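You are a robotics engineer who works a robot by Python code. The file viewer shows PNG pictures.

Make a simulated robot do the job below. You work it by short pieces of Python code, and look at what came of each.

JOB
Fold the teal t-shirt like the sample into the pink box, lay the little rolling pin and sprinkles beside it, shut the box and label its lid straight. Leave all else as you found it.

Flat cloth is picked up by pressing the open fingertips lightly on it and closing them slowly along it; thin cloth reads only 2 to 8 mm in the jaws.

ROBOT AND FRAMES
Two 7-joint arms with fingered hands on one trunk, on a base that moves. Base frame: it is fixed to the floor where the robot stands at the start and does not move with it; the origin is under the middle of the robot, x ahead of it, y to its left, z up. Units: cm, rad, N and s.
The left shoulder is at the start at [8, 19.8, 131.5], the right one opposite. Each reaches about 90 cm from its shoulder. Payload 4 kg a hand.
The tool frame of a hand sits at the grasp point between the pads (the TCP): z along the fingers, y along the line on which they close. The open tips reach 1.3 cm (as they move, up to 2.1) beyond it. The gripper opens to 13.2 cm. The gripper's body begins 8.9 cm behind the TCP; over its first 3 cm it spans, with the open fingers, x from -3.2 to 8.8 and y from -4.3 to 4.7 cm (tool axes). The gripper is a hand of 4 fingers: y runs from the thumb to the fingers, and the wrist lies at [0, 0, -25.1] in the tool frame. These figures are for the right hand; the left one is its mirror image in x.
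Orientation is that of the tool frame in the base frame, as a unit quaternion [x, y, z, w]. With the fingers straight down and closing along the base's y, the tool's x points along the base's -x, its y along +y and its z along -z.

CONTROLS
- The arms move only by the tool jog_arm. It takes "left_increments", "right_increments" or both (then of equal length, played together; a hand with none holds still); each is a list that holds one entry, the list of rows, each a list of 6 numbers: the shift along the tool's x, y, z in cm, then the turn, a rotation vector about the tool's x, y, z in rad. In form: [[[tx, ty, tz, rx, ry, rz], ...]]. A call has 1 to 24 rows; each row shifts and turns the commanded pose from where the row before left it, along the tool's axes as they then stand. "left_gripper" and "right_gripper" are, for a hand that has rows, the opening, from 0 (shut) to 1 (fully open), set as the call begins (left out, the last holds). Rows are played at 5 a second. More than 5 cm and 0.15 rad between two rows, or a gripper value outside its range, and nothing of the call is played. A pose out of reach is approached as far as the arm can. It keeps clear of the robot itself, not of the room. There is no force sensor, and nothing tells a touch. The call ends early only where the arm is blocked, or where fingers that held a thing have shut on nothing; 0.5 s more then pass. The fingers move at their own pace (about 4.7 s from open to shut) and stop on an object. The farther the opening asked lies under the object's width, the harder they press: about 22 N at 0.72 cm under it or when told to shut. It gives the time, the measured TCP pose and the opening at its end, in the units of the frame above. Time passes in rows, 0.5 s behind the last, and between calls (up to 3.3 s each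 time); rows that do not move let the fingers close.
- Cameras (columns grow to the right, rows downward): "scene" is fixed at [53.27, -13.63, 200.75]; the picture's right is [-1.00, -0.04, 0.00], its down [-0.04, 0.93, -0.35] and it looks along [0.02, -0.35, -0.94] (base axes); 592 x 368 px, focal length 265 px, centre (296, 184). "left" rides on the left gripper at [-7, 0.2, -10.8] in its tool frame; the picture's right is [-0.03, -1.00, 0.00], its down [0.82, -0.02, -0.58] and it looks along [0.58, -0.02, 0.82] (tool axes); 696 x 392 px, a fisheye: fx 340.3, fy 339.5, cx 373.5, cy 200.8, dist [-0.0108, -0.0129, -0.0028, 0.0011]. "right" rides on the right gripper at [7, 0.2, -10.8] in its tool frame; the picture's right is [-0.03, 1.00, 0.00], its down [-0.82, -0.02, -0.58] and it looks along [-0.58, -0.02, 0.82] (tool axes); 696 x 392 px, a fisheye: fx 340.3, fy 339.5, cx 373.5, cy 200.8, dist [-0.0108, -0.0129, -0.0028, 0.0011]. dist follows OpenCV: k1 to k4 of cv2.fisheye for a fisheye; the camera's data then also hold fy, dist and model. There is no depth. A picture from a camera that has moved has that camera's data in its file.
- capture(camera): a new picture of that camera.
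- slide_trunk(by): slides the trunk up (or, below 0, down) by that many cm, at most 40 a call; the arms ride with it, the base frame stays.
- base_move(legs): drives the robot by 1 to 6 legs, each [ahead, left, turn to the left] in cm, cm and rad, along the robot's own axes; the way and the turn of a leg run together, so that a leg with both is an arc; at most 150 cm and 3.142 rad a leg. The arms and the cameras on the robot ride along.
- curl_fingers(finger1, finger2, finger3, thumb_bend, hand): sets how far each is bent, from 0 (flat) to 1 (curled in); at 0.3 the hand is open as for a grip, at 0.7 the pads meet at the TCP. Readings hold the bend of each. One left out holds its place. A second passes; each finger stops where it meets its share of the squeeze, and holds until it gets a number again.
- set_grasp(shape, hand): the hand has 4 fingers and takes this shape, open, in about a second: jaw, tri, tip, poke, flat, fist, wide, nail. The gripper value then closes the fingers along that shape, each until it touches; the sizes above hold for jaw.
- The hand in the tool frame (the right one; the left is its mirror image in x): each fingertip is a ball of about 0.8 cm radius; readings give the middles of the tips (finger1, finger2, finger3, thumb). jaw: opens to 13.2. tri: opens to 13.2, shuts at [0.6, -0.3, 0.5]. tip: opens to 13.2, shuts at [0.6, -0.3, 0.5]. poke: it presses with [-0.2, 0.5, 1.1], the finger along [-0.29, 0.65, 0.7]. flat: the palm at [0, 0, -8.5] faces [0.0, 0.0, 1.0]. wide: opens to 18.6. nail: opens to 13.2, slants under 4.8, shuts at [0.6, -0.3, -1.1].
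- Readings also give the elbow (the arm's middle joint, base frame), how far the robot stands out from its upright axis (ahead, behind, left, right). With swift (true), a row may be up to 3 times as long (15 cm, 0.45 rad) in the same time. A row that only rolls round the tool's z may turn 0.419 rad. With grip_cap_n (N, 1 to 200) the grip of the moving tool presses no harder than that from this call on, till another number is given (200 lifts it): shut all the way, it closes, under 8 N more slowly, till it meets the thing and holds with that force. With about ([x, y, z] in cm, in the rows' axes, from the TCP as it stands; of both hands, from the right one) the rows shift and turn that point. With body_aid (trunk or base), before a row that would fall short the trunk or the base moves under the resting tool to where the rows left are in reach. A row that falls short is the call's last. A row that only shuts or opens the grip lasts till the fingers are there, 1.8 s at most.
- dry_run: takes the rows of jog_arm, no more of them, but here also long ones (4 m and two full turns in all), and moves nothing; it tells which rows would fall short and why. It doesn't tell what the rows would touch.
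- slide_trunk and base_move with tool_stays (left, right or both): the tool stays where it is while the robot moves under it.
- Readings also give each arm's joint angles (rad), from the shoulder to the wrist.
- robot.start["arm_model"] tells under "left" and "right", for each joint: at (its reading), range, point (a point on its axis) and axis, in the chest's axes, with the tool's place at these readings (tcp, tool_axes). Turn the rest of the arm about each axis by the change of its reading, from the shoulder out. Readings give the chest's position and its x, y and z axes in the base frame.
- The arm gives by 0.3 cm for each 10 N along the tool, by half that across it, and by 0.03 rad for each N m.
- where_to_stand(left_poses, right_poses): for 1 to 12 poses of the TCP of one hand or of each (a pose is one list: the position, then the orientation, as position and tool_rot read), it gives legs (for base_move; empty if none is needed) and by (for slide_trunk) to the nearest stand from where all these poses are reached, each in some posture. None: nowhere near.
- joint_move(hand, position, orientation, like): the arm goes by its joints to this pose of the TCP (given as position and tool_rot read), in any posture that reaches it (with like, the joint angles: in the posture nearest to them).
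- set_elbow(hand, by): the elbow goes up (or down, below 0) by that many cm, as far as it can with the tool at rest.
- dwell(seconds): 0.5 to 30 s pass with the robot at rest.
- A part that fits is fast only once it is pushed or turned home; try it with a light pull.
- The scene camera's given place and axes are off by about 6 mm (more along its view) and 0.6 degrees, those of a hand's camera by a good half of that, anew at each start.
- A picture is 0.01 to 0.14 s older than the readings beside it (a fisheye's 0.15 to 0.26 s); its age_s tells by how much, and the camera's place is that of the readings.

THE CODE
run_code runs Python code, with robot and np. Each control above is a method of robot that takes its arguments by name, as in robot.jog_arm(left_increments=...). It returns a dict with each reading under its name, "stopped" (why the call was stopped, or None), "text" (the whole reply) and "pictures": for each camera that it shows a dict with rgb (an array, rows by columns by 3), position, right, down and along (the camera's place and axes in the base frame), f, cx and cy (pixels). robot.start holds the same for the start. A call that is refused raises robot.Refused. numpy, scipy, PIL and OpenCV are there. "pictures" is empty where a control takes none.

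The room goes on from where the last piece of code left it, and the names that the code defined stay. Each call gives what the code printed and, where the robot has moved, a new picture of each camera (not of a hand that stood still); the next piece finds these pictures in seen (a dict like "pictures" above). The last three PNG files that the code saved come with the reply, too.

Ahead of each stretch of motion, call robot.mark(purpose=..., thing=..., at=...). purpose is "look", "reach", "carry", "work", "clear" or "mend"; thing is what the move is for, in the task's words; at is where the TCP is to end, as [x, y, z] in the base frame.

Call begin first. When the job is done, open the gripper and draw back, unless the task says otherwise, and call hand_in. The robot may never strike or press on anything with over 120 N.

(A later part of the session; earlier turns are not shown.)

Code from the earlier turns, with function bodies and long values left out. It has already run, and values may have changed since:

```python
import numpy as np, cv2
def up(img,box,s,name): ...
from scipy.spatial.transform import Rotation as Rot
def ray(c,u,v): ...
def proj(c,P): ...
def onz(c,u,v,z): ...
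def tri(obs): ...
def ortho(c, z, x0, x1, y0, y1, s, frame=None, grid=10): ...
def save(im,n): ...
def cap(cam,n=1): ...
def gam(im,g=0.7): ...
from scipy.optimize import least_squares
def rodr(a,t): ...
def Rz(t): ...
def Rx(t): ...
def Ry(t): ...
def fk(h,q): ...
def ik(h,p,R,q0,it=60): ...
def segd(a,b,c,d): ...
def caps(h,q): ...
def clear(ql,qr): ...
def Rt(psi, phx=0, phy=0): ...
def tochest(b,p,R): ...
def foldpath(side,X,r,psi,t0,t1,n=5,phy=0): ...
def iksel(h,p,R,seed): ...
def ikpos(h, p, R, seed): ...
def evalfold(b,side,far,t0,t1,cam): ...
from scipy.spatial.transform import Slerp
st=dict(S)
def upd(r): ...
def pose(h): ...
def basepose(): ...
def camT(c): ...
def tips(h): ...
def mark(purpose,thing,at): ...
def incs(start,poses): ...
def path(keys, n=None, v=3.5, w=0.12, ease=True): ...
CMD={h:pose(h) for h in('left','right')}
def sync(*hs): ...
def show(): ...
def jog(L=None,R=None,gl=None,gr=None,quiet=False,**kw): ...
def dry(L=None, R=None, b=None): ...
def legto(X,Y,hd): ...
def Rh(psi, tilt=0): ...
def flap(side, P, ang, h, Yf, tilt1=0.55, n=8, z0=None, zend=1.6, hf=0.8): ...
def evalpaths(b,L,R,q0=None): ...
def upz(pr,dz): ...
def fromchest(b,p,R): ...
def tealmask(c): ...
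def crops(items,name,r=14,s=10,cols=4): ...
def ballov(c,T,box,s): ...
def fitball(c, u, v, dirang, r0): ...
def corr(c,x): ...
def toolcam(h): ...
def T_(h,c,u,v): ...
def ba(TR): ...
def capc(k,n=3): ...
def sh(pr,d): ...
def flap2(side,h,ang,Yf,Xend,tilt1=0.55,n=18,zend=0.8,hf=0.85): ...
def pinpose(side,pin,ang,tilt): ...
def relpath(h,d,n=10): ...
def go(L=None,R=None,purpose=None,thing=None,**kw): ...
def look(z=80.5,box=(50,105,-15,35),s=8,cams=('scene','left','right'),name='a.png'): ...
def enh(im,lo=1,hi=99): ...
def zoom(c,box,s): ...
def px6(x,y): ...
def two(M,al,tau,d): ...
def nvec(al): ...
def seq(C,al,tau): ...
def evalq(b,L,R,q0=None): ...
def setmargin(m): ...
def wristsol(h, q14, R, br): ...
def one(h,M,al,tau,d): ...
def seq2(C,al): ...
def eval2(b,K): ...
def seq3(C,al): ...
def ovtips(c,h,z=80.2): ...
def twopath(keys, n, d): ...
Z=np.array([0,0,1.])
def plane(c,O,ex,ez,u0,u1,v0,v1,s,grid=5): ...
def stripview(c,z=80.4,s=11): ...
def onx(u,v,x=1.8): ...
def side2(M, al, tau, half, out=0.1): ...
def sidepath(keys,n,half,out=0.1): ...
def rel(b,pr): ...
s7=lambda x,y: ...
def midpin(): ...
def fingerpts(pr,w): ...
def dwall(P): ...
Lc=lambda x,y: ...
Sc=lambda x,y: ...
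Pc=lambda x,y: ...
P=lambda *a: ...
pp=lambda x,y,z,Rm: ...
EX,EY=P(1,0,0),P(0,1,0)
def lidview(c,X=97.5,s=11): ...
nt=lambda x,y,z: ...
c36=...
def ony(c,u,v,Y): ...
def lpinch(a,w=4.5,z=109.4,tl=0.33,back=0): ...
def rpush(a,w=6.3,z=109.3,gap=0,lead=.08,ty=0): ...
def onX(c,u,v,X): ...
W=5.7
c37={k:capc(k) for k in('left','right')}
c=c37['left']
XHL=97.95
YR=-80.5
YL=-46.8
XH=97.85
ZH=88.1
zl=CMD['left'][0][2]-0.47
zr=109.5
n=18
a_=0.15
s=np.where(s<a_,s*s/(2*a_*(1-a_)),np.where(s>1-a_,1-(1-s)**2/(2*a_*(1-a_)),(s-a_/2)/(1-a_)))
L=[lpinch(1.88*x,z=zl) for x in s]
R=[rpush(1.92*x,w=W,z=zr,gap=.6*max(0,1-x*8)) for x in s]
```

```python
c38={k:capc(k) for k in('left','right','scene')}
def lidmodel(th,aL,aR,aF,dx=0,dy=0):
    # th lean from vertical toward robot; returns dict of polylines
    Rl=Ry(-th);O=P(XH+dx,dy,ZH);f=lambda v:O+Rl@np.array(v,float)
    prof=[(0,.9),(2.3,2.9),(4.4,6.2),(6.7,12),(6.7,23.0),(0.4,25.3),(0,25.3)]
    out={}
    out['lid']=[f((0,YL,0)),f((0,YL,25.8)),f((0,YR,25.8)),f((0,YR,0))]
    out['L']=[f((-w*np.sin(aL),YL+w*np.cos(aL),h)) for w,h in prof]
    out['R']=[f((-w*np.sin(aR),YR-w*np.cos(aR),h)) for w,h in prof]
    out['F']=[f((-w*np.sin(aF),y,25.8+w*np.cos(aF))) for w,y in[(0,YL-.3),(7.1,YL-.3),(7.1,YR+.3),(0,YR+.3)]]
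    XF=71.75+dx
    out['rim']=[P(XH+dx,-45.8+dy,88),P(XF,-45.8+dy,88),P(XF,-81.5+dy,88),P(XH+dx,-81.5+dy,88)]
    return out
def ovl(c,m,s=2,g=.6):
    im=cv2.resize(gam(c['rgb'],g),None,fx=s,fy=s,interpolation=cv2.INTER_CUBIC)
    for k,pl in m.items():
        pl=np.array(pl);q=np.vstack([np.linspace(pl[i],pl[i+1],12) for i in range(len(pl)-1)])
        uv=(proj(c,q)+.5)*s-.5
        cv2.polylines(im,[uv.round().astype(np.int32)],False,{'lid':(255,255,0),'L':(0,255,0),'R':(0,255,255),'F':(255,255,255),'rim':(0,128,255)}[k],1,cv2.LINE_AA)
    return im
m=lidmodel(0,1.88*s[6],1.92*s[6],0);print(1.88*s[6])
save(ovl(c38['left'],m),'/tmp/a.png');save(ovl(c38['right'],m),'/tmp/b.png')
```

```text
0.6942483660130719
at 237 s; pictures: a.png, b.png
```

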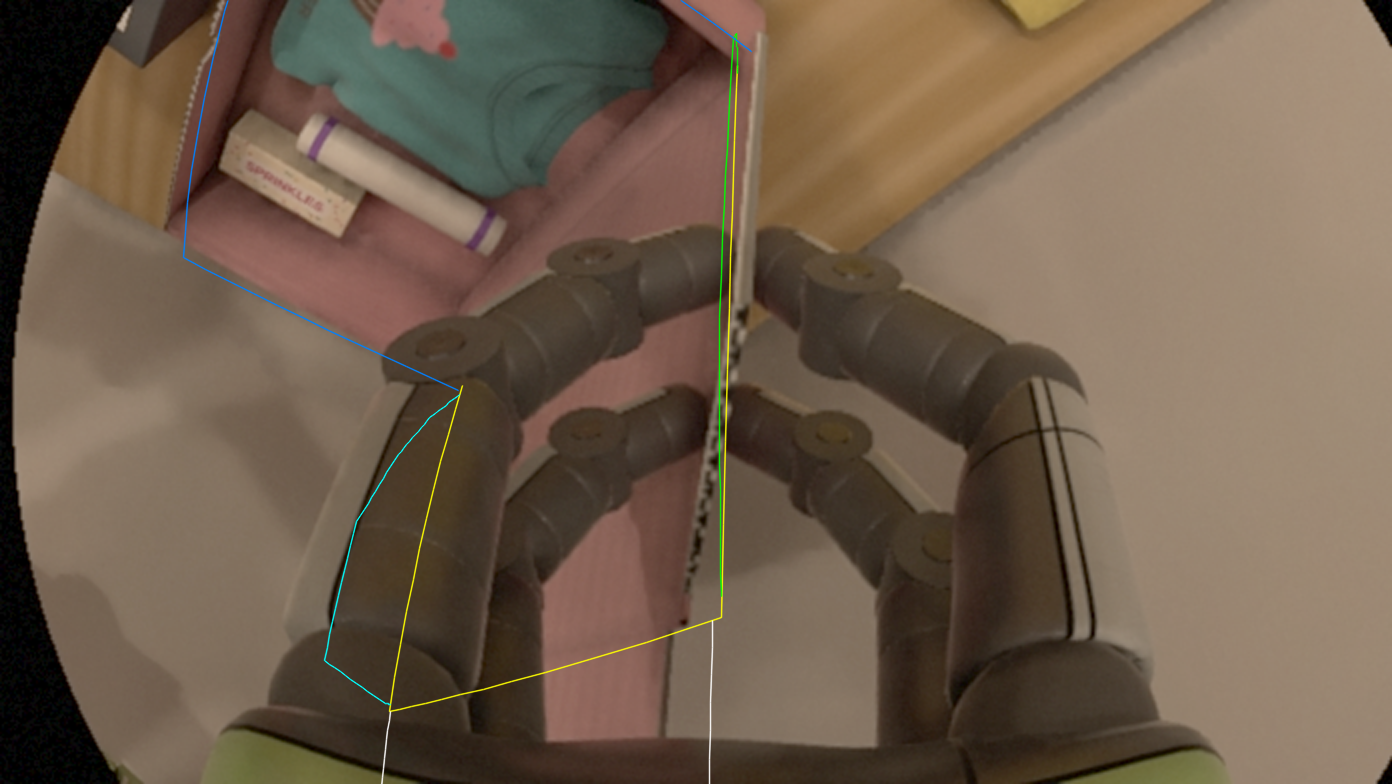

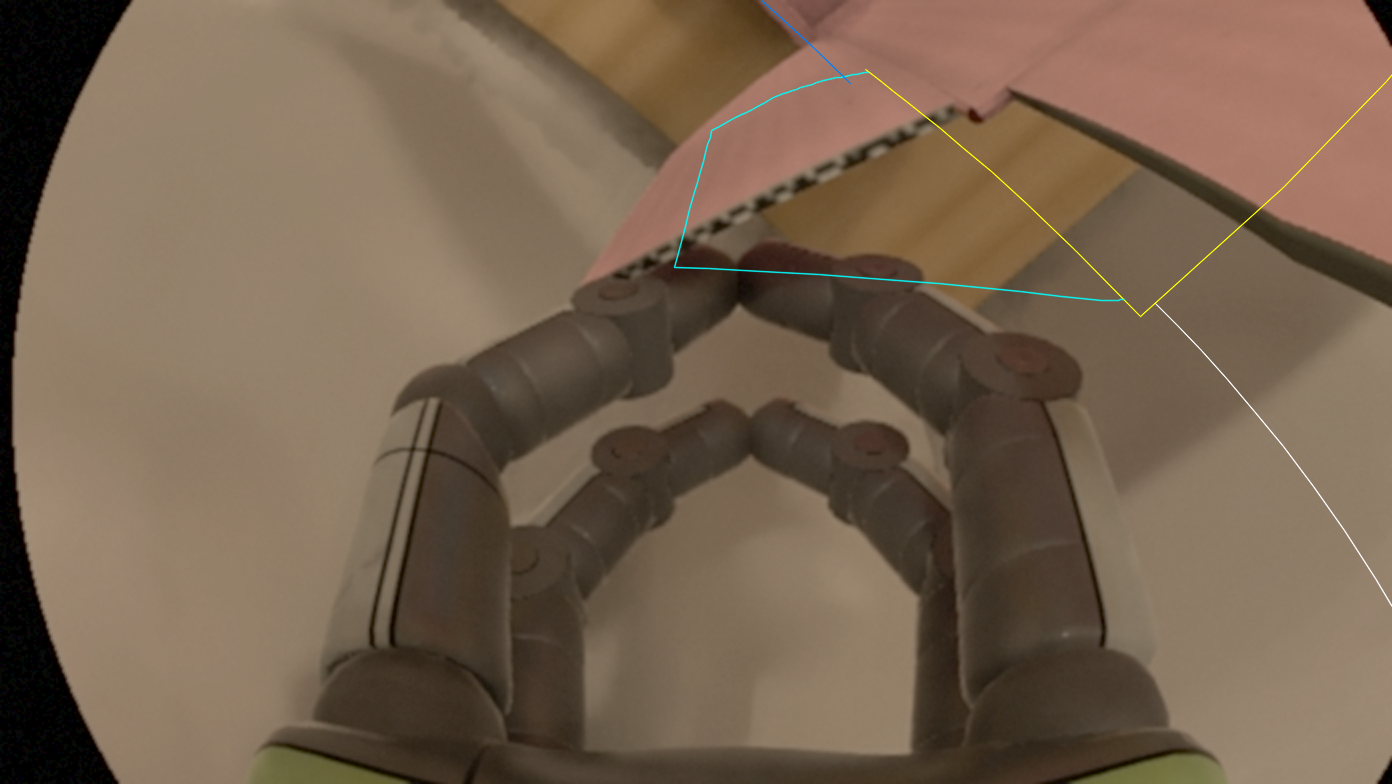

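```python
c=c38['scene']
im=ovl(c,m,6,.7);save(im[60:1300,1200:2400],'/tmp/a.png')
save(gam(ortho(c38['left'],88,60,104,-88,-40,16,grid=2),.6),'/tmp/b.png')
save(gam(ortho(c38['scene'],88,50,110,-95,-35,12,grid=5),.7),'/tmp/c.png')
```

```text
at 237 s; pictures: a.png, b.png, c.png
```

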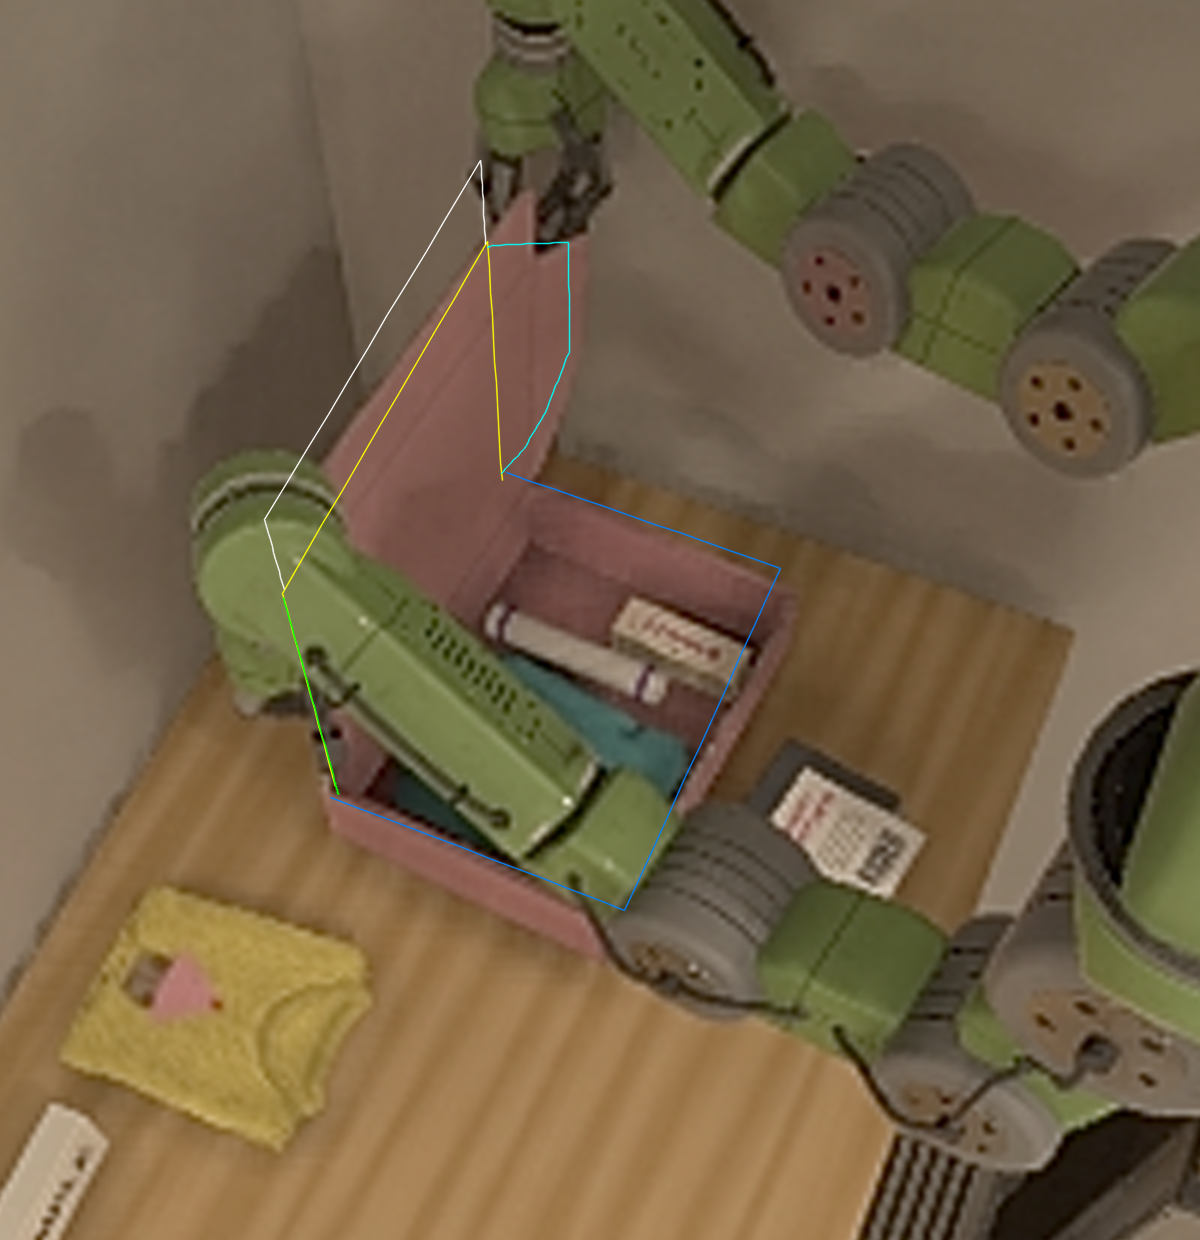

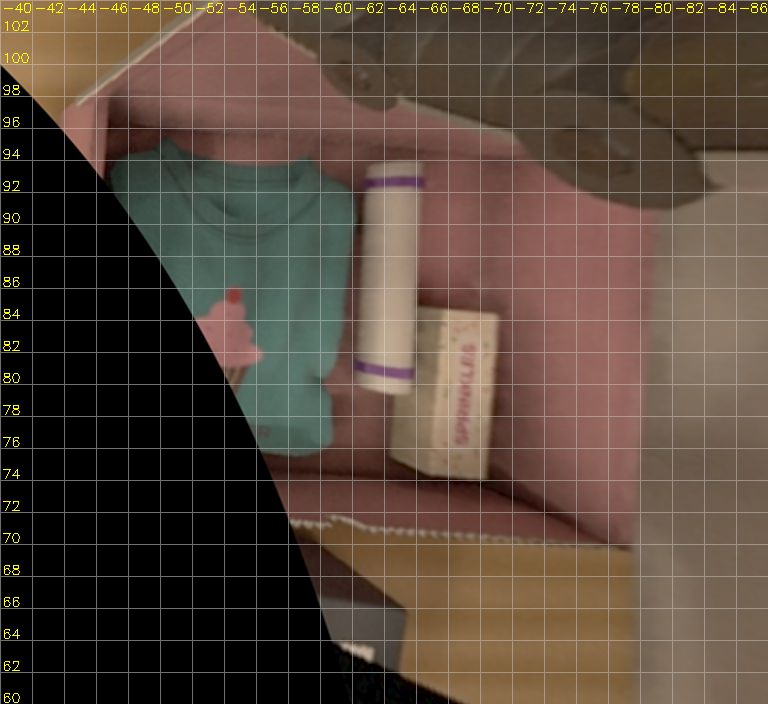

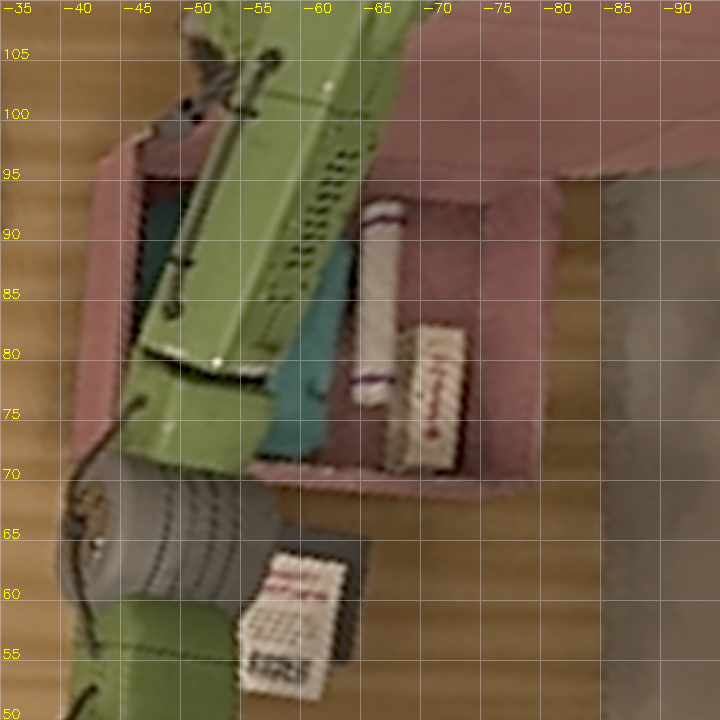

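```python
# full model in box frame: origin = middle of hinge line on rim level
HW=16.85;LL_=25.8;FW=6.7;BD=26.1
def boxmodel(x):
    X0,Y0,yaw,th,aL,aR,aF=x[:7];pit=x[7] if len(x)>7 else 0
    Rb=Rz(yaw)@Ry(-pit);O=P(X0,Y0,ZH+BD*np.sin(pit));Rl=Rb@Ry(-th)
    f=lambda v:O+Rl@np.array(v,float);g=lambda v:O+Rb@np.array(v,float)
    prof=[(0,.9),(2.3,2.9),(4.4,6.2),(FW,12),(FW,23.0),(0.4,25.3),(0,25.3)]
    out={}
    out['lid']=[f((0,HW,0)),f((0,HW,LL_)),f((0,-HW,LL_)),f((0,-HW,0))]
    out['L']=[f((-w*np.sin(aL),HW+w*np.cos(aL),h)) for w,h in prof]
    out['R']=[f((-w*np.sin(aR),-HW-w*np.cos(aR),h)) for w,h in prof]
    out['F']=[f((-w*np.sin(aF),y,LL_+w*np.cos(aF))) for w,y in[(0,HW-.3),(7.1,HW-.3),(7.1,-HW+.3),(0,-HW+.3)]]
    out['rim']=[g((0,17.9,-.1)),g((-BD,17.9,-.1)),g((-BD,-17.9,-.1)),g((0,-17.9,-.1))]
    return out
def fitbox(obs,x0,free,prior=None):
    x0=np.array(x0,float)
    def res(v):
        x=x0.copy();x[free]=v;m=boxmodel(x);r=[]
        for c,k,i,u,vv in obs:
            if isinstance(i,tuple):
                q=proj(c,np.linspace(m[k][i[0]],m[k][i[1]],60));d=q-[u,vv];j=min(np.argmin((d**2).sum(1)),58);t=q[j+1]-q[j];t/=np.linalg.norm(t);r.append(d[j,0]*t[1]-d[j,1]*t[0])
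            else: r+=list(proj(c,m[k][i])-[u,vv])
        return np.array(r)
    s_=least_squares(res,x0[free],loss='soft_l1',f_scale=2);x=x0.copy();x[free]=s_.x
    print('fit',x.round(3),'res',res(s_.x).round(1));return x
cl,cr,cs=c38['left'],c38['right'],c38['scene']
obs=[(cl,'rim',2,167/2,228/2),(cl,'rim',(1,2),192/2,105/2),(cl,'rim',(2,3),370/2,340/2),(cl,'L',6,685/2,615/2),(cl,'L',4,738/2,308/2),(cl,'rim',0,765/2,25/2),
(cr,'rim',3,808/2,45/2),(cr,'R',6,965/2,110/2),(cr,'F',3,1010/2,90/2),(cr,'R',4,583/2,280/2),(cr,'R',3,675/2,152/2),
(cs,'rim',2,(795+1200)/6,(598+60)/6),(cs,'F',2,(530+1200)/6,(195+60)/6),(cs,'R',4,(588+1200)/6,(240+60)/6)]
xb=fitbox(obs,[97.9,-63.65,0,0,.6,.2,0,0],[0,1,2,3,4,5,7])
m=boxmodel(xb);save(ovl(cl,m),'/tmp/a.png');save(ovl(cr,m),'/tmp/b.png')
```

```text
fit [ 9.7008e+01 -6.3842e+01 -9.1000e-02  4.9000e-02  6.5800e-01  1.8000e-01
  0.0000e+00  6.0000e-03] res [-2.9 -0.3 -2.3 -3.6  3.4 -9.7  0.2 -1.8 -2.7 19.5  1.6  2.5  5.9 -4.4
 -0.5  1.2 -4.5  2.7 -2.6  0.5 -0.1 -0.8  0.3 -3.5 -0.4 -1.6]
at 237 s; pictures: a.png, b.png
```

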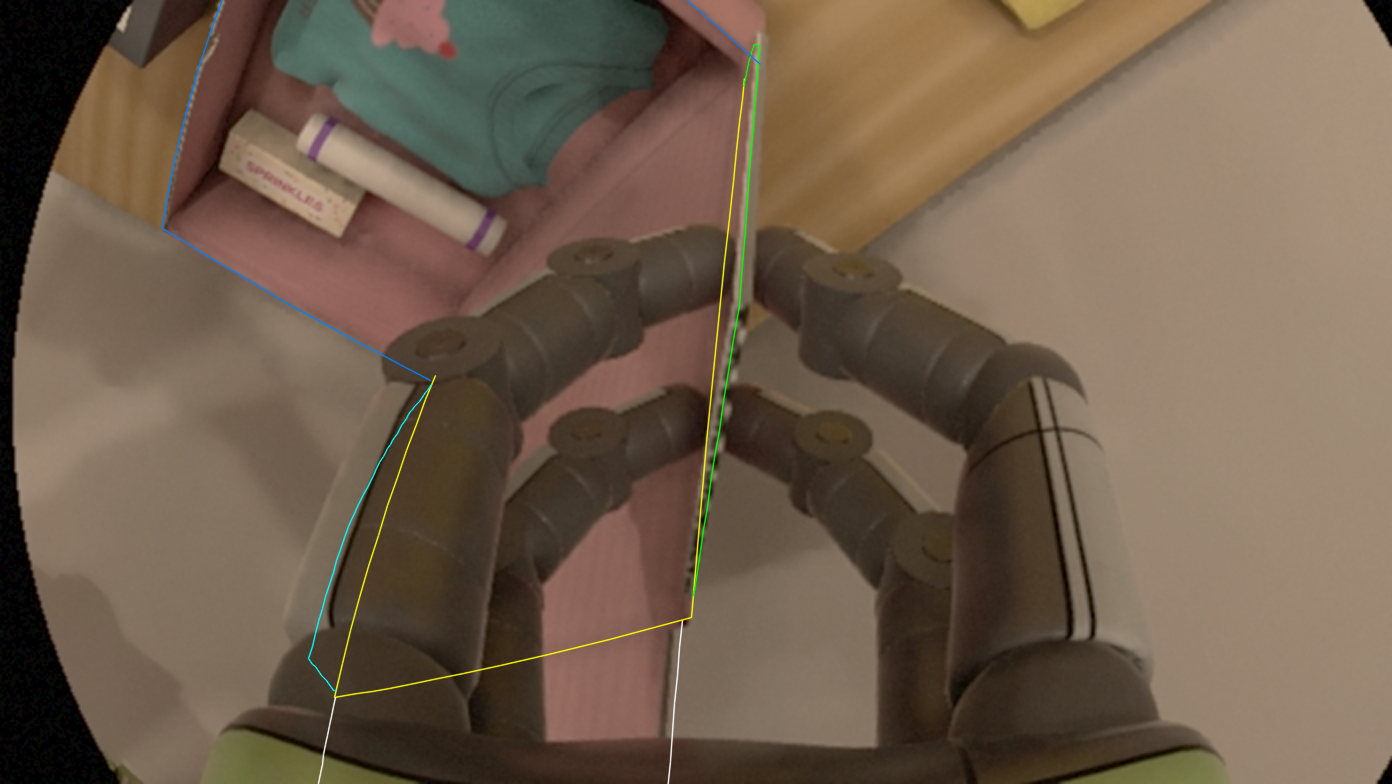

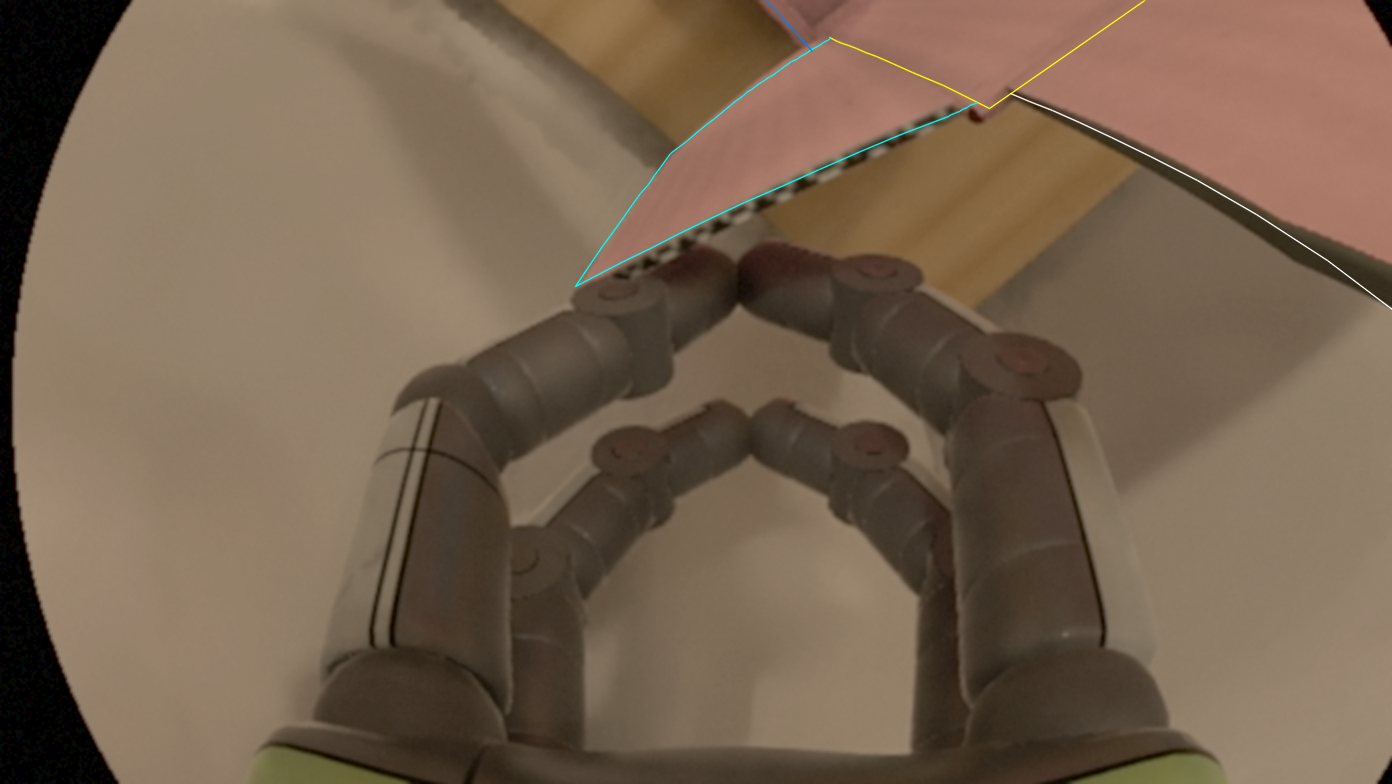

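```python
a0=1.88*s[6];n=11;ss=np.arange(1,n+1)/n;a_=0.15
ss=np.where(ss<a_,ss*ss/(2*a_*(1-a_)),np.where(ss>1-a_,1-(1-ss)**2/(2*a_*(1-a_)),(ss-a_/2)/(1-a_)))
L=[]
for x in ss:
    a=a0+(1.92-a0)*x;nn=P(-np.cos(a),-np.sin(a),0)
    L.append(sh(lpinch(a,z=zl),(P(97.55-XHL,-46.95-YL,0)-.36*nn)*min(1,x*3)))
r=go(L,None,'work','left side flap of the lid',gl=0,grip_cap_n=16)
c39={k:capc(k) for k in('left','right','scene')}
x=xb.copy();x[4]=1.9;m=boxmodel(x);save(ovl(c39['left'],m),'/tmp/a.png');save(ovl(c39['right'],m),'/tmp/b.png')
```

```text
every row is in reach
left [ 93.04 -48.31 110.13] err [-0.01 -0.1   0.01] [-0.    -0.004 -0.005] open 0.1 q [-0.49  0.24  0.84  1.05  1.97  2.41  1.37]
right [ 96.36 -86.75 110.09] err [-0.04 -0.07  0.09] [-0.001  0.004  0.003] open 0.1 q [0.34 0.67 0.53 0.79 2.04 2.65 0.92]
t 239.6 base [ 3.4330e+01 -4.8440e+01  1.0000e-02  1.4209e+02] stopped None
at 240 s; pictures: scene, left, a.png, b.png
```

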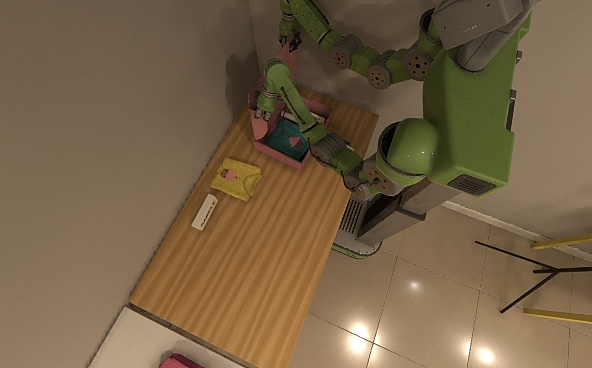

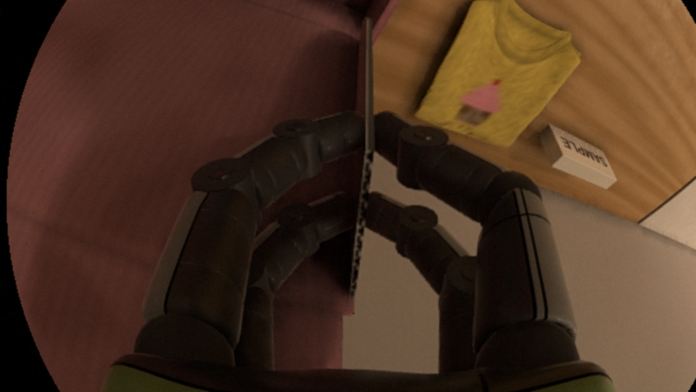

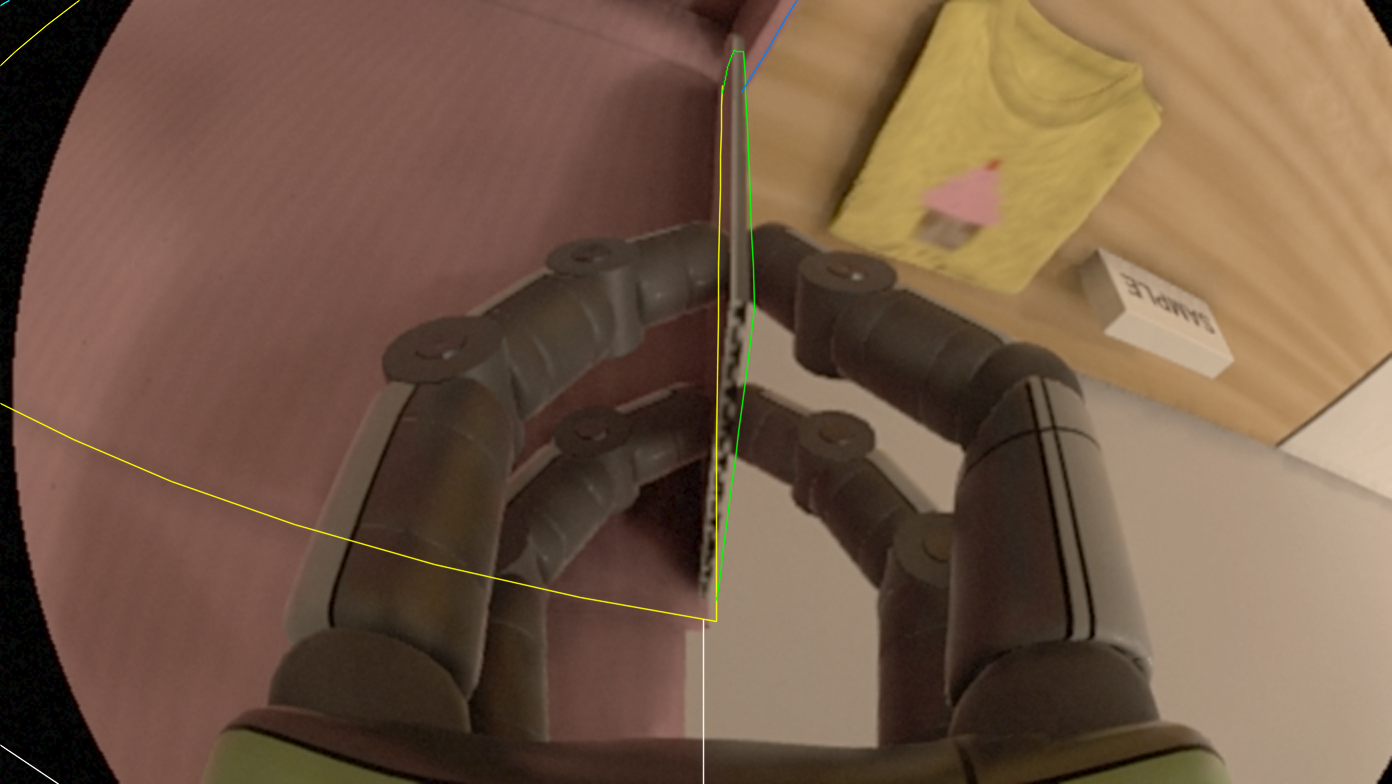

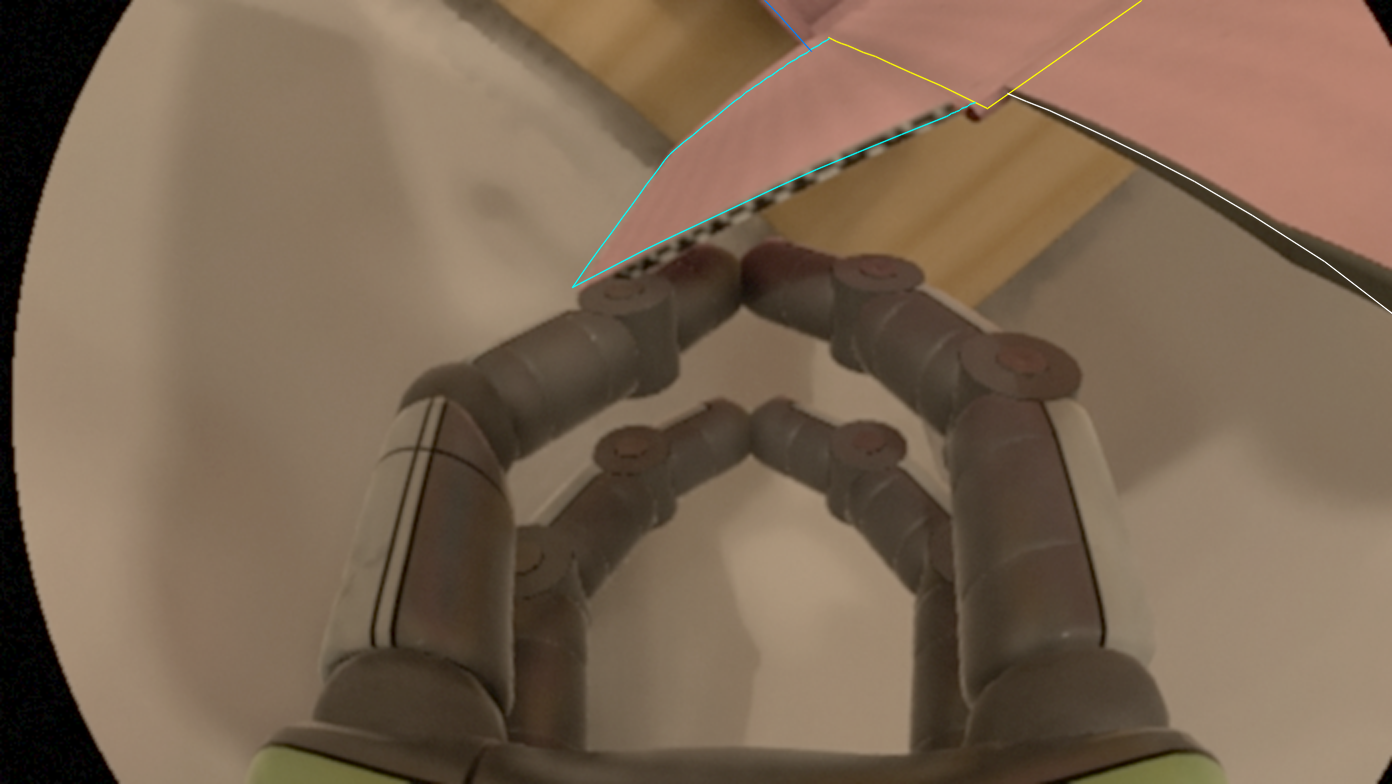

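```python
print([ (j['range']) for j in robot.start['arm_model']['left']['joints']] if 'joints' in robot.start['arm_model']['left'] else robot.start['arm_model']['left'])
def fpinch(x,a,y=-5.5,w=4.8,psi=np.pi/2,tl=0,lead=0,th=None,back=0):
    th=x[3] if th is None else th
    Rl=Rz(x[2])@Ry(-th);O=P(x[0],x[1],ZH);Rf=Rl@Ry(-a)
    p=O+Rl@P(0,y,LL_)+Rf@P(0,0,w);R=Rf@Ry(-lead)@Rt(psi,tl,0)
    return (p-R[:,2]*(.5+back),R)
for psi,tl in[(np.pi/2,0),(np.pi/2,.25),(-np.pi/2,0),(-np.pi/2,.35),(-np.pi/2,.7)]:
    print('psi',round(psi,2),'tl',tl)
    f=lambda a,**k:fpinch(xb,a,psi=psi,tl=tl,**k)
    up0=(CMD['left'][0]-CMD['left'][1][:,2]*7,CMD['left'][1])
    ks=[CMD['left'],up0,(up0[0]+P(0,-5,8),up0[1]),f(0,back=6),f(0)]
    Lq=path(ks,10)+[f(a,lead=ld) for a,ld in[(.2,.3),(.6,.3),(1,.1),(1.4,-.1),(1.7,-.3),(2.0,-.5)]]+[f(1.8,lead=-.6,th=t) for t in(.3,.6,.9)]
    r=dry(Lq)
```

```text
{'at': [-0.46949, 0.0274, 1.05941, 0.81455, 2.19911, 2.44416, -2.04396], 'range': [[-1.8675, 1.8675], [-1.15192, 2.16421], [-0.45379, 1.65806], [0.03491, 2.56563], [-2.86234, 2.86234], [-2.86234, 2.86234], [-3.00197, 3.00197]], 'point': [[7.8, 19.88, 10.01], [7.82, 19.87, 0.01], [8.25, 19.65, -16.78], [23.01, 12.16, -21.38], [32.29, 7.46, -21.6], [49.78, -1.42, -14.83], [49.79, -1.42, -21.83]], 'axis': [[-0.0014, 0.0009, 1.0], [-0.4524, -0.8918, 0.0002], [-0.4524, -0.8918, 0.0002], [-0.4524, -0.8918, 0.0002], [-0.8431, 0.4276, -0.3262], [-0.3952, 0.7713, 0.499], [-0.0016, 0.0008, 1.0]], 'slides': [False, False, False, False, False, False, False], 'tcp': [49.82, -1.43, -39.96], 'tool_axes': [[-1.0, 0.0003, -0.0016], [0.0003, 1.0, -0.0008], [0.0016, -0.0008, -1.0]]}
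psi 1.57 tl 0
left hand would fall short: row 9, 10, 13, 14, 15, 16, 17, 18, 19 (row 9: the arm is stretched; short by 2.8 cm and 0.14 rad; the last pose is in reach with the trunk moved by -10.0 cm; with body_aid the robot looks for a place from which the rows are in reach)
psi 1.57 tl 0.25
every row is in reach
psi -1.57 tl 0
left hand would fall short: row 8, 9, 10, 12, 13, 14, 15, 16, 17, 18, 19 (row 8: the arm is stretched; short by 1.2 cm and 0.157 rad; the last pose is in reach with the trunk moved by -10.0 cm; with body_aid the robot looks for a place from which the rows are in reach)
psi -1.57 tl 0.35
left hand would fall short: row 12, 13, 14, 15, 16, 17, 18, 19 (row 12: joint 7 at its end (1 is at the shoulder); short by 0.7 cm and 0.14 rad; another posture of the arm reaches the last pose; with body_aid the robot looks for a place from which the rows are in reach)
psi -1.57 tl 0.7
left hand would fall short: row 9, 10, 11, 12, 13, 14, 15, 16, 17, 18, 19 (row 9: joint 5 at its end (1 is at the shoulder); short by 4.1 cm and 0.07 rad; another posture of the arm reaches the last pose; with body_aid the robot looks for a place from which the rows are in reach)
at 240 s; pictures: scene
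```

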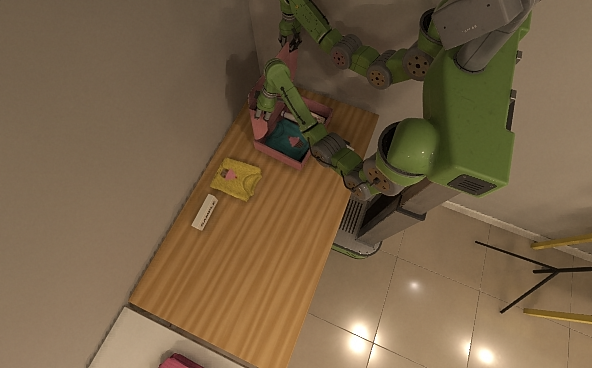

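```python
def handpts(h,op):
    # returns pts (n,3) in tool frame and radii
    o=op/2;out=[]
    tip=(0.8+o,.5);dj=(2.7+o*.97,.4-0.05*o);kn=(4.4+min(o,1.5)*.73+max(o-1.5,0)*.55,-3.2);bs=(2.6,-8.5)
    for x in(-1.8,1.8):
        for sg in(-1,1):
            for a,b in((tip,dj),(dj,kn),(kn,bs)):
                for t in np.linspace(0,1,4): out.append((x,sg*(a[0]+t*(b[0]-a[0])),a[1]+t*(b[1]-a[1]),.8 if(a is tip and t==0) else 1.0))
    sx=1 if h=='right' else -1
    for x in(-2.2,0,2.2):
        for y in(-3.4,0,3.7):
            for z in(-9.9,-12):out.append((sx*x,y,z,1))
    for x in(4,5.5,7):
        out.append((sx*x,0,-10.8,1.9))
    for z in(-15,-18,-21,-25):out.append((0,0,z,5))
    a=np.array(out);return a[:,:3],a[:,3]
def polypts(m,step=.5):
    out={}
    for k in('lid','L','R','F'):
        pl=np.array(m[k]);o=pl[0];e1=pl[-1]-o;e1/=np.linalg.norm(e1);nrm=np.cross(e1,pl[len(pl)//2]-o);nrm/=np.linalg.norm(nrm);e2=np.cross(nrm,e1)
        q=np.c_[(pl-o)@e1,(pl-o)@e2].astype(np.float32)
        U,V=np.meshgrid(np.arange(q[:,0].min(),q[:,0].max()+.01,step),np.arange(q[:,1].min(),q[:,1].max()+.01,step))
        from matplotlib.path import Path as MPth
        g=np.c_[U.ravel(),V.ravel()];g=g[MPth(q).contains_points(g)]
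        ed=np.vstack([np.linspace(pl[i],pl[(i+1)%len(pl)],int(np.linalg.norm(pl[i]-pl[(i+1)%len(pl)])/step)+2) for i in range(len(pl))])
        out[k]=np.vstack([o+g[:,:1]*e1+g[:,1:]*e2,ed])
    return out
try:
    import matplotlib
except Exception as e:
    print('no mpl')
    def polypts(m,step=.5):
        out={}
        for k in('lid','L','R','F'):
            pl=np.array(m[k]);o=pl[0];e1=pl[-1]-o;e1/=np.linalg.norm(e1);nrm=np.cross(e1,pl[len(pl)//2]-o);nrm/=np.linalg.norm(nrm);e2=np.cross(nrm,e1)
            q=np.c_[(pl-o)@e1,(pl-o)@e2].astype(np.float32)
            U,V=np.meshgrid(np.arange(q[:,0].min(),q[:,0].max()+.01,step),np.arange(q[:,1].min(),q[:,1].max()+.01,step))
            g=np.c_[U.ravel(),V.ravel()];g=g[np.array([cv2.pointPolygonTest(q.reshape(-1,1,2),(float(a),float(b)),False)>=0 for a,b in g])]
            ed=np.vstack([np.linspace(pl[i],pl[(i+1)%len(pl)],int(np.linalg.norm(pl[i]-pl[(i+1)%len(pl)])/step)+2) for i in range(len(pl))])
            out[k]=np.vstack([o+g[:,:1]*e1+g[:,1:]*e2,ed])
        return out
from scipy.spatial import cKDTree
def trees(x): return {k:cKDTree(v) for k,v in polypts(boxmodel(x)).items()}
def gaps(h,pr,op,T):
    q,rad=handpts(h,op);w=pr[0]+q@pr[1].T
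    return {k:round(float((t.query(w)[0]-rad).min()-.15),1) for k,t in T.items()}
def handgap(l,r,ol=0,orr=0):
    a,ra=handpts('left',ol);b,rb=handpts('right',orr);a=l[0]+a@l[1].T;b=r[0]+b@r[1].T
    return round(float((np.linalg.norm(a[:,None]-b[None],axis=2)-ra[:,None]-rb[None]).min()),1)
xb[4]=1.95;xb[7]=0
x=xb.copy();x[4]=1.7;T=trees(x)
TL=.35;f=lambda a,**k:fpinch(xb,a,tl=TL,**k)
p0=CMD['left'];cr_=P(97.55,-46.95,0)
def rotz(pr,c,a): return (c+Rz(a)@(pr[0]-c),Rz(a)@pr[1])
k1=rotz(p0,cr_,-.15);k1=(k1[0]-k1[1][:,2]*.8,k1[1]);k2=rotz(p0,cr_,-.25);k2=(k2[0]-k2[1][:,2]*5.5,k2[1])
k4=f(0,back=5);mid=Slerp([0,1],Rot.from_matrix([k2[1],k4[1]]))
ks=[p0,k1,k2,(P(89.5,-53,121),mid(.35).as_matrix()),(P(92.5,-62,124.8),mid(.75).as_matrix()),k4]
L=path(ks,v=4,w=.14);print(len(L))
for l in L: print(l[0].round(1),gaps('left',l,2.6,T),handgap(l,CMD['right'],2.6))
r=dry(L)
```

```text
no mpl
19
[ 93.  -48.1 110.1] {'lid': -0.1, 'L': -0.3, 'R': 25.4, 'F': 0.2} 25.4
[ 92.9 -47.9 110.3] {'lid': 0.2, 'L': 0.0, 'R': 25.7, 'F': 0.6} 26.0
[ 92.6 -47.5 111. ] {'lid': 0.8, 'L': 0.5, 'R': 26.3, 'F': 1.1} 26.4
[ 91.3 -47.2 114.7] {'lid': 2.4, 'L': 2.5, 'R': 27.2, 'F': 2.2} 26.3
[ 90.6 -47.5 116.8] {'lid': 4.3, 'L': 4.3, 'R': 27.5, 'F': 3.1} 25.9
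[ 90.1 -48.6 118.2] {'lid': 5.6, 'L': 5.4, 'R': 27.0, 'F': 3.6} 24.9
[ 89.8 -50.2 119.4] {'lid': 6.3, 'L': 6.4, 'R': 25.9, 'F': 3.2} 23.5
[ 89.5 -51.9 120.3] {'lid': 6.9, 'L': 7.3, 'R': 24.6, 'F': 2.8} 22.2
[ 89.5 -53.4 121.3] {'lid': 7.5, 'L': 8.2, 'R': 23.6, 'F': 2.3} 21.1
[ 89.8 -55.  122.3] {'lid': 8.1, 'L': 9.3, 'R': 22.6, 'F': 2.0} 19.8
[ 90.4 -56.8 123.2] {'lid': 8.5, 'L': 10.6, 'R': 21.7, 'F': 2.0} 18.3
[ 91.1 -58.6 124.1] {'lid': 8.7, 'L': 12.1, 'R': 20.7, 'F': 2.4} 16.9
[ 91.9 -60.5 124.6] {'lid': 8.9, 'L': 13.7, 'R': 19.7, 'F': 2.0} 15.5
[ 92.6 -62.2 124.8] {'lid': 8.9, 'L': 15.3, 'R': 18.6, 'F': 1.9} 14.2
[ 93.3 -63.9 124.7] {'lid': 8.8, 'L': 16.9, 'R': 17.4, 'F': 1.7} 13.0
[ 94.  -65.4 124.5] {'lid': 8.6, 'L': 18.4, 'R': 16.3, 'F': 1.6} 11.9
[ 94.5 -66.4 124.2] {'lid': 8.4, 'L': 18.8, 'R': 15.4, 'F': 1.7} 11.0
[ 94.8 -67.1 123.9] {'lid': 8.2, 'L': 18.8, 'R': 14.9, 'F': 1.8} 10.5
[ 95.  -67.3 123.8] {'lid': 8.2, 'L': 18.8, 'R': 14.7, 'F': 1.8} 10.3
every row is in reach
at 240 s; pictures: scene
```

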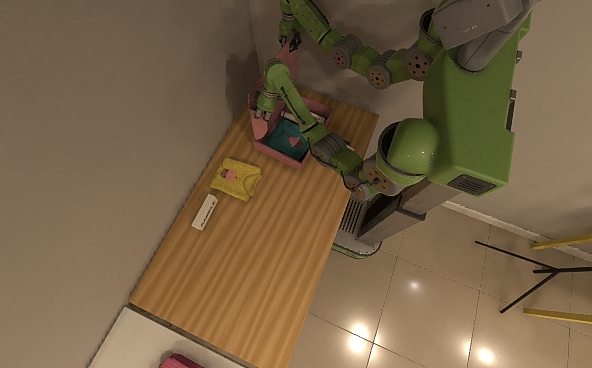

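```python
L=path([p0,k1],4)+path([k1,k2],3)
r=go(L,None,'clear','left side flap of the lid',gl=0.2)
c40={k:capc(k) for k in('left','right','scene')}
m=boxmodel(x);save(ovl(c40['left'],m),'/tmp/a.png');save(ovl(c40['right'],m),'/tmp/b.png')
```

```text
every row is in reach
left [ 91.08 -47.25 115.29] err [-0.02 -0.02 -0.04] [-0.001 -0.002 -0.001] open 2.59 q [-0.45  0.12  1.09  1.05  1.93  2.56  0.99]
right [ 96.26 -86.71 110.02] err [-0.14 -0.03  0.02] [0.    0.002 0.001] open 0.13 q [0.34 0.67 0.53 0.8  2.04 2.65 0.92]
t 242.1 base [ 3.4330e+01 -4.8440e+01  1.0000e-02  1.4209e+02] stopped None
at 242 s; pictures: scene, left, a.png, b.png
```

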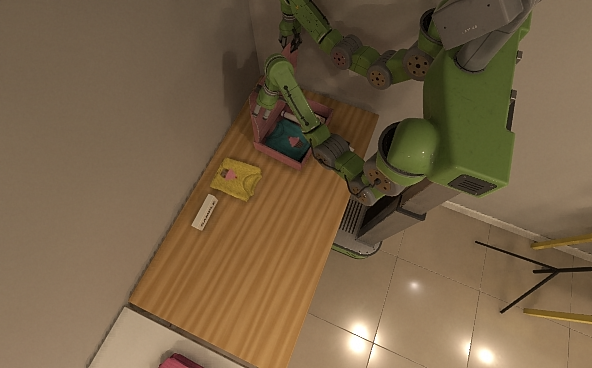

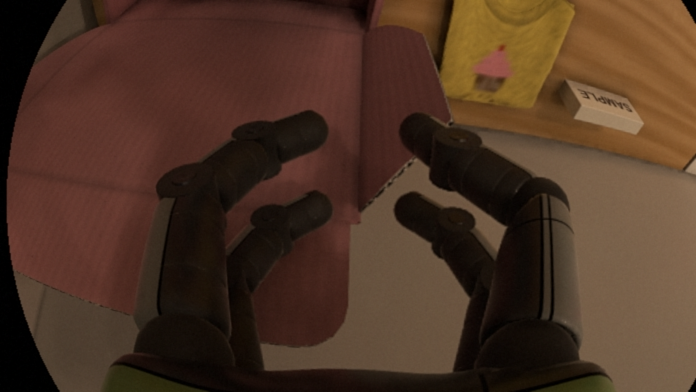

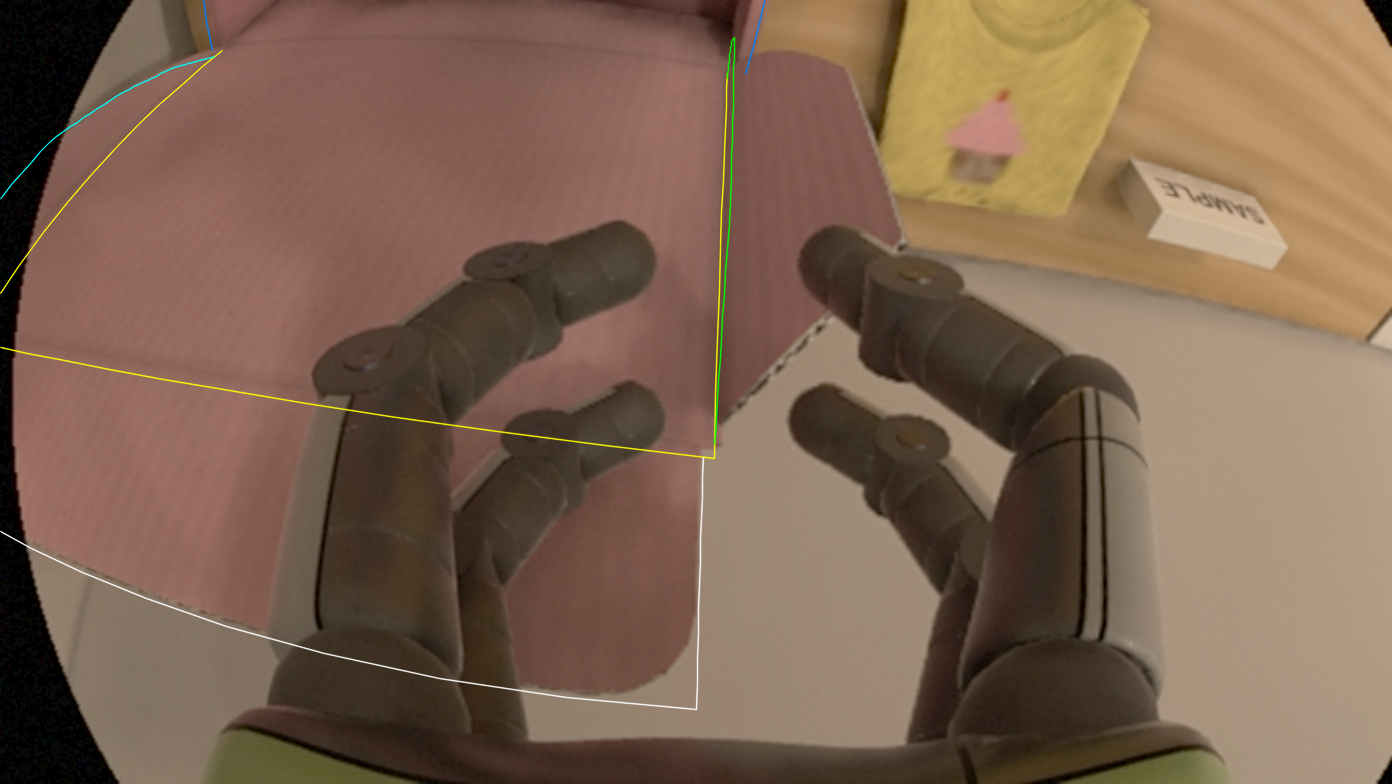

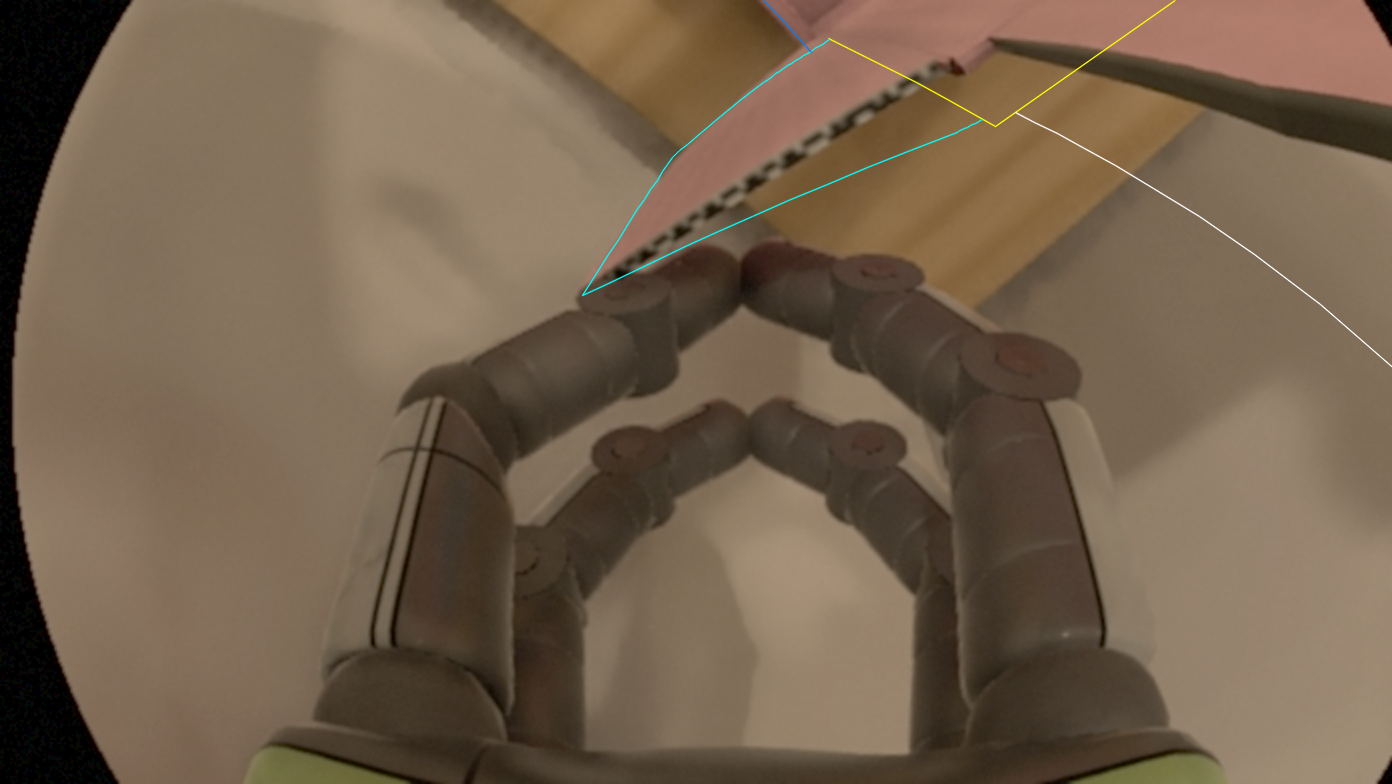

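```python
cl,cr,cs=c40['left'],c40['right'],c40['scene']
obs=[(cl,'L',4,906/2,243/2),(cl,'L',3,850/2,68/2),(cl,'lid',1,718/2,447/2),(cl,'F',0,698/2,450/2),(cl,'F',(1,2),150/2,595/2),(cl,'rim',(0,1),768/2,20/2),(cl,'rim',3,215/2,48/2),
(cr,'rim',3,808/2,45/2),(cr,'lid',2,962/2,68/2),(cr,'F',3,992/2,40/2),(cr,'R',4,585/2,285/2),(cr,'R',3,680/2,150/2),(cr,'F',(2,3),1300/2,115/2)]
xb2=fitbox(obs,xb,[0,1,2,3,4,5])
m=boxmodel(xb2);save(ovl(cl,m),'/tmp/a.png');save(ovl(cr,m),'/tmp/b.png')
```

```text
fit [ 9.6854e+01 -6.3598e+01 -9.8000e-02  6.9000e-02  1.0290e+00  7.1000e-02
  0.0000e+00  0.0000e+00] res [-0.8  0.1 -0.9  3.6  3.8 -0.   8.4 -2.2 -1.3  2.1 -1.1 -1.1  0.9 -0.8
  3.2 -6.2 -1.6  0.6 -0.7  0.2 -1.3  3.2  0.7]
at 242 s; pictures: a.png, b.png
```

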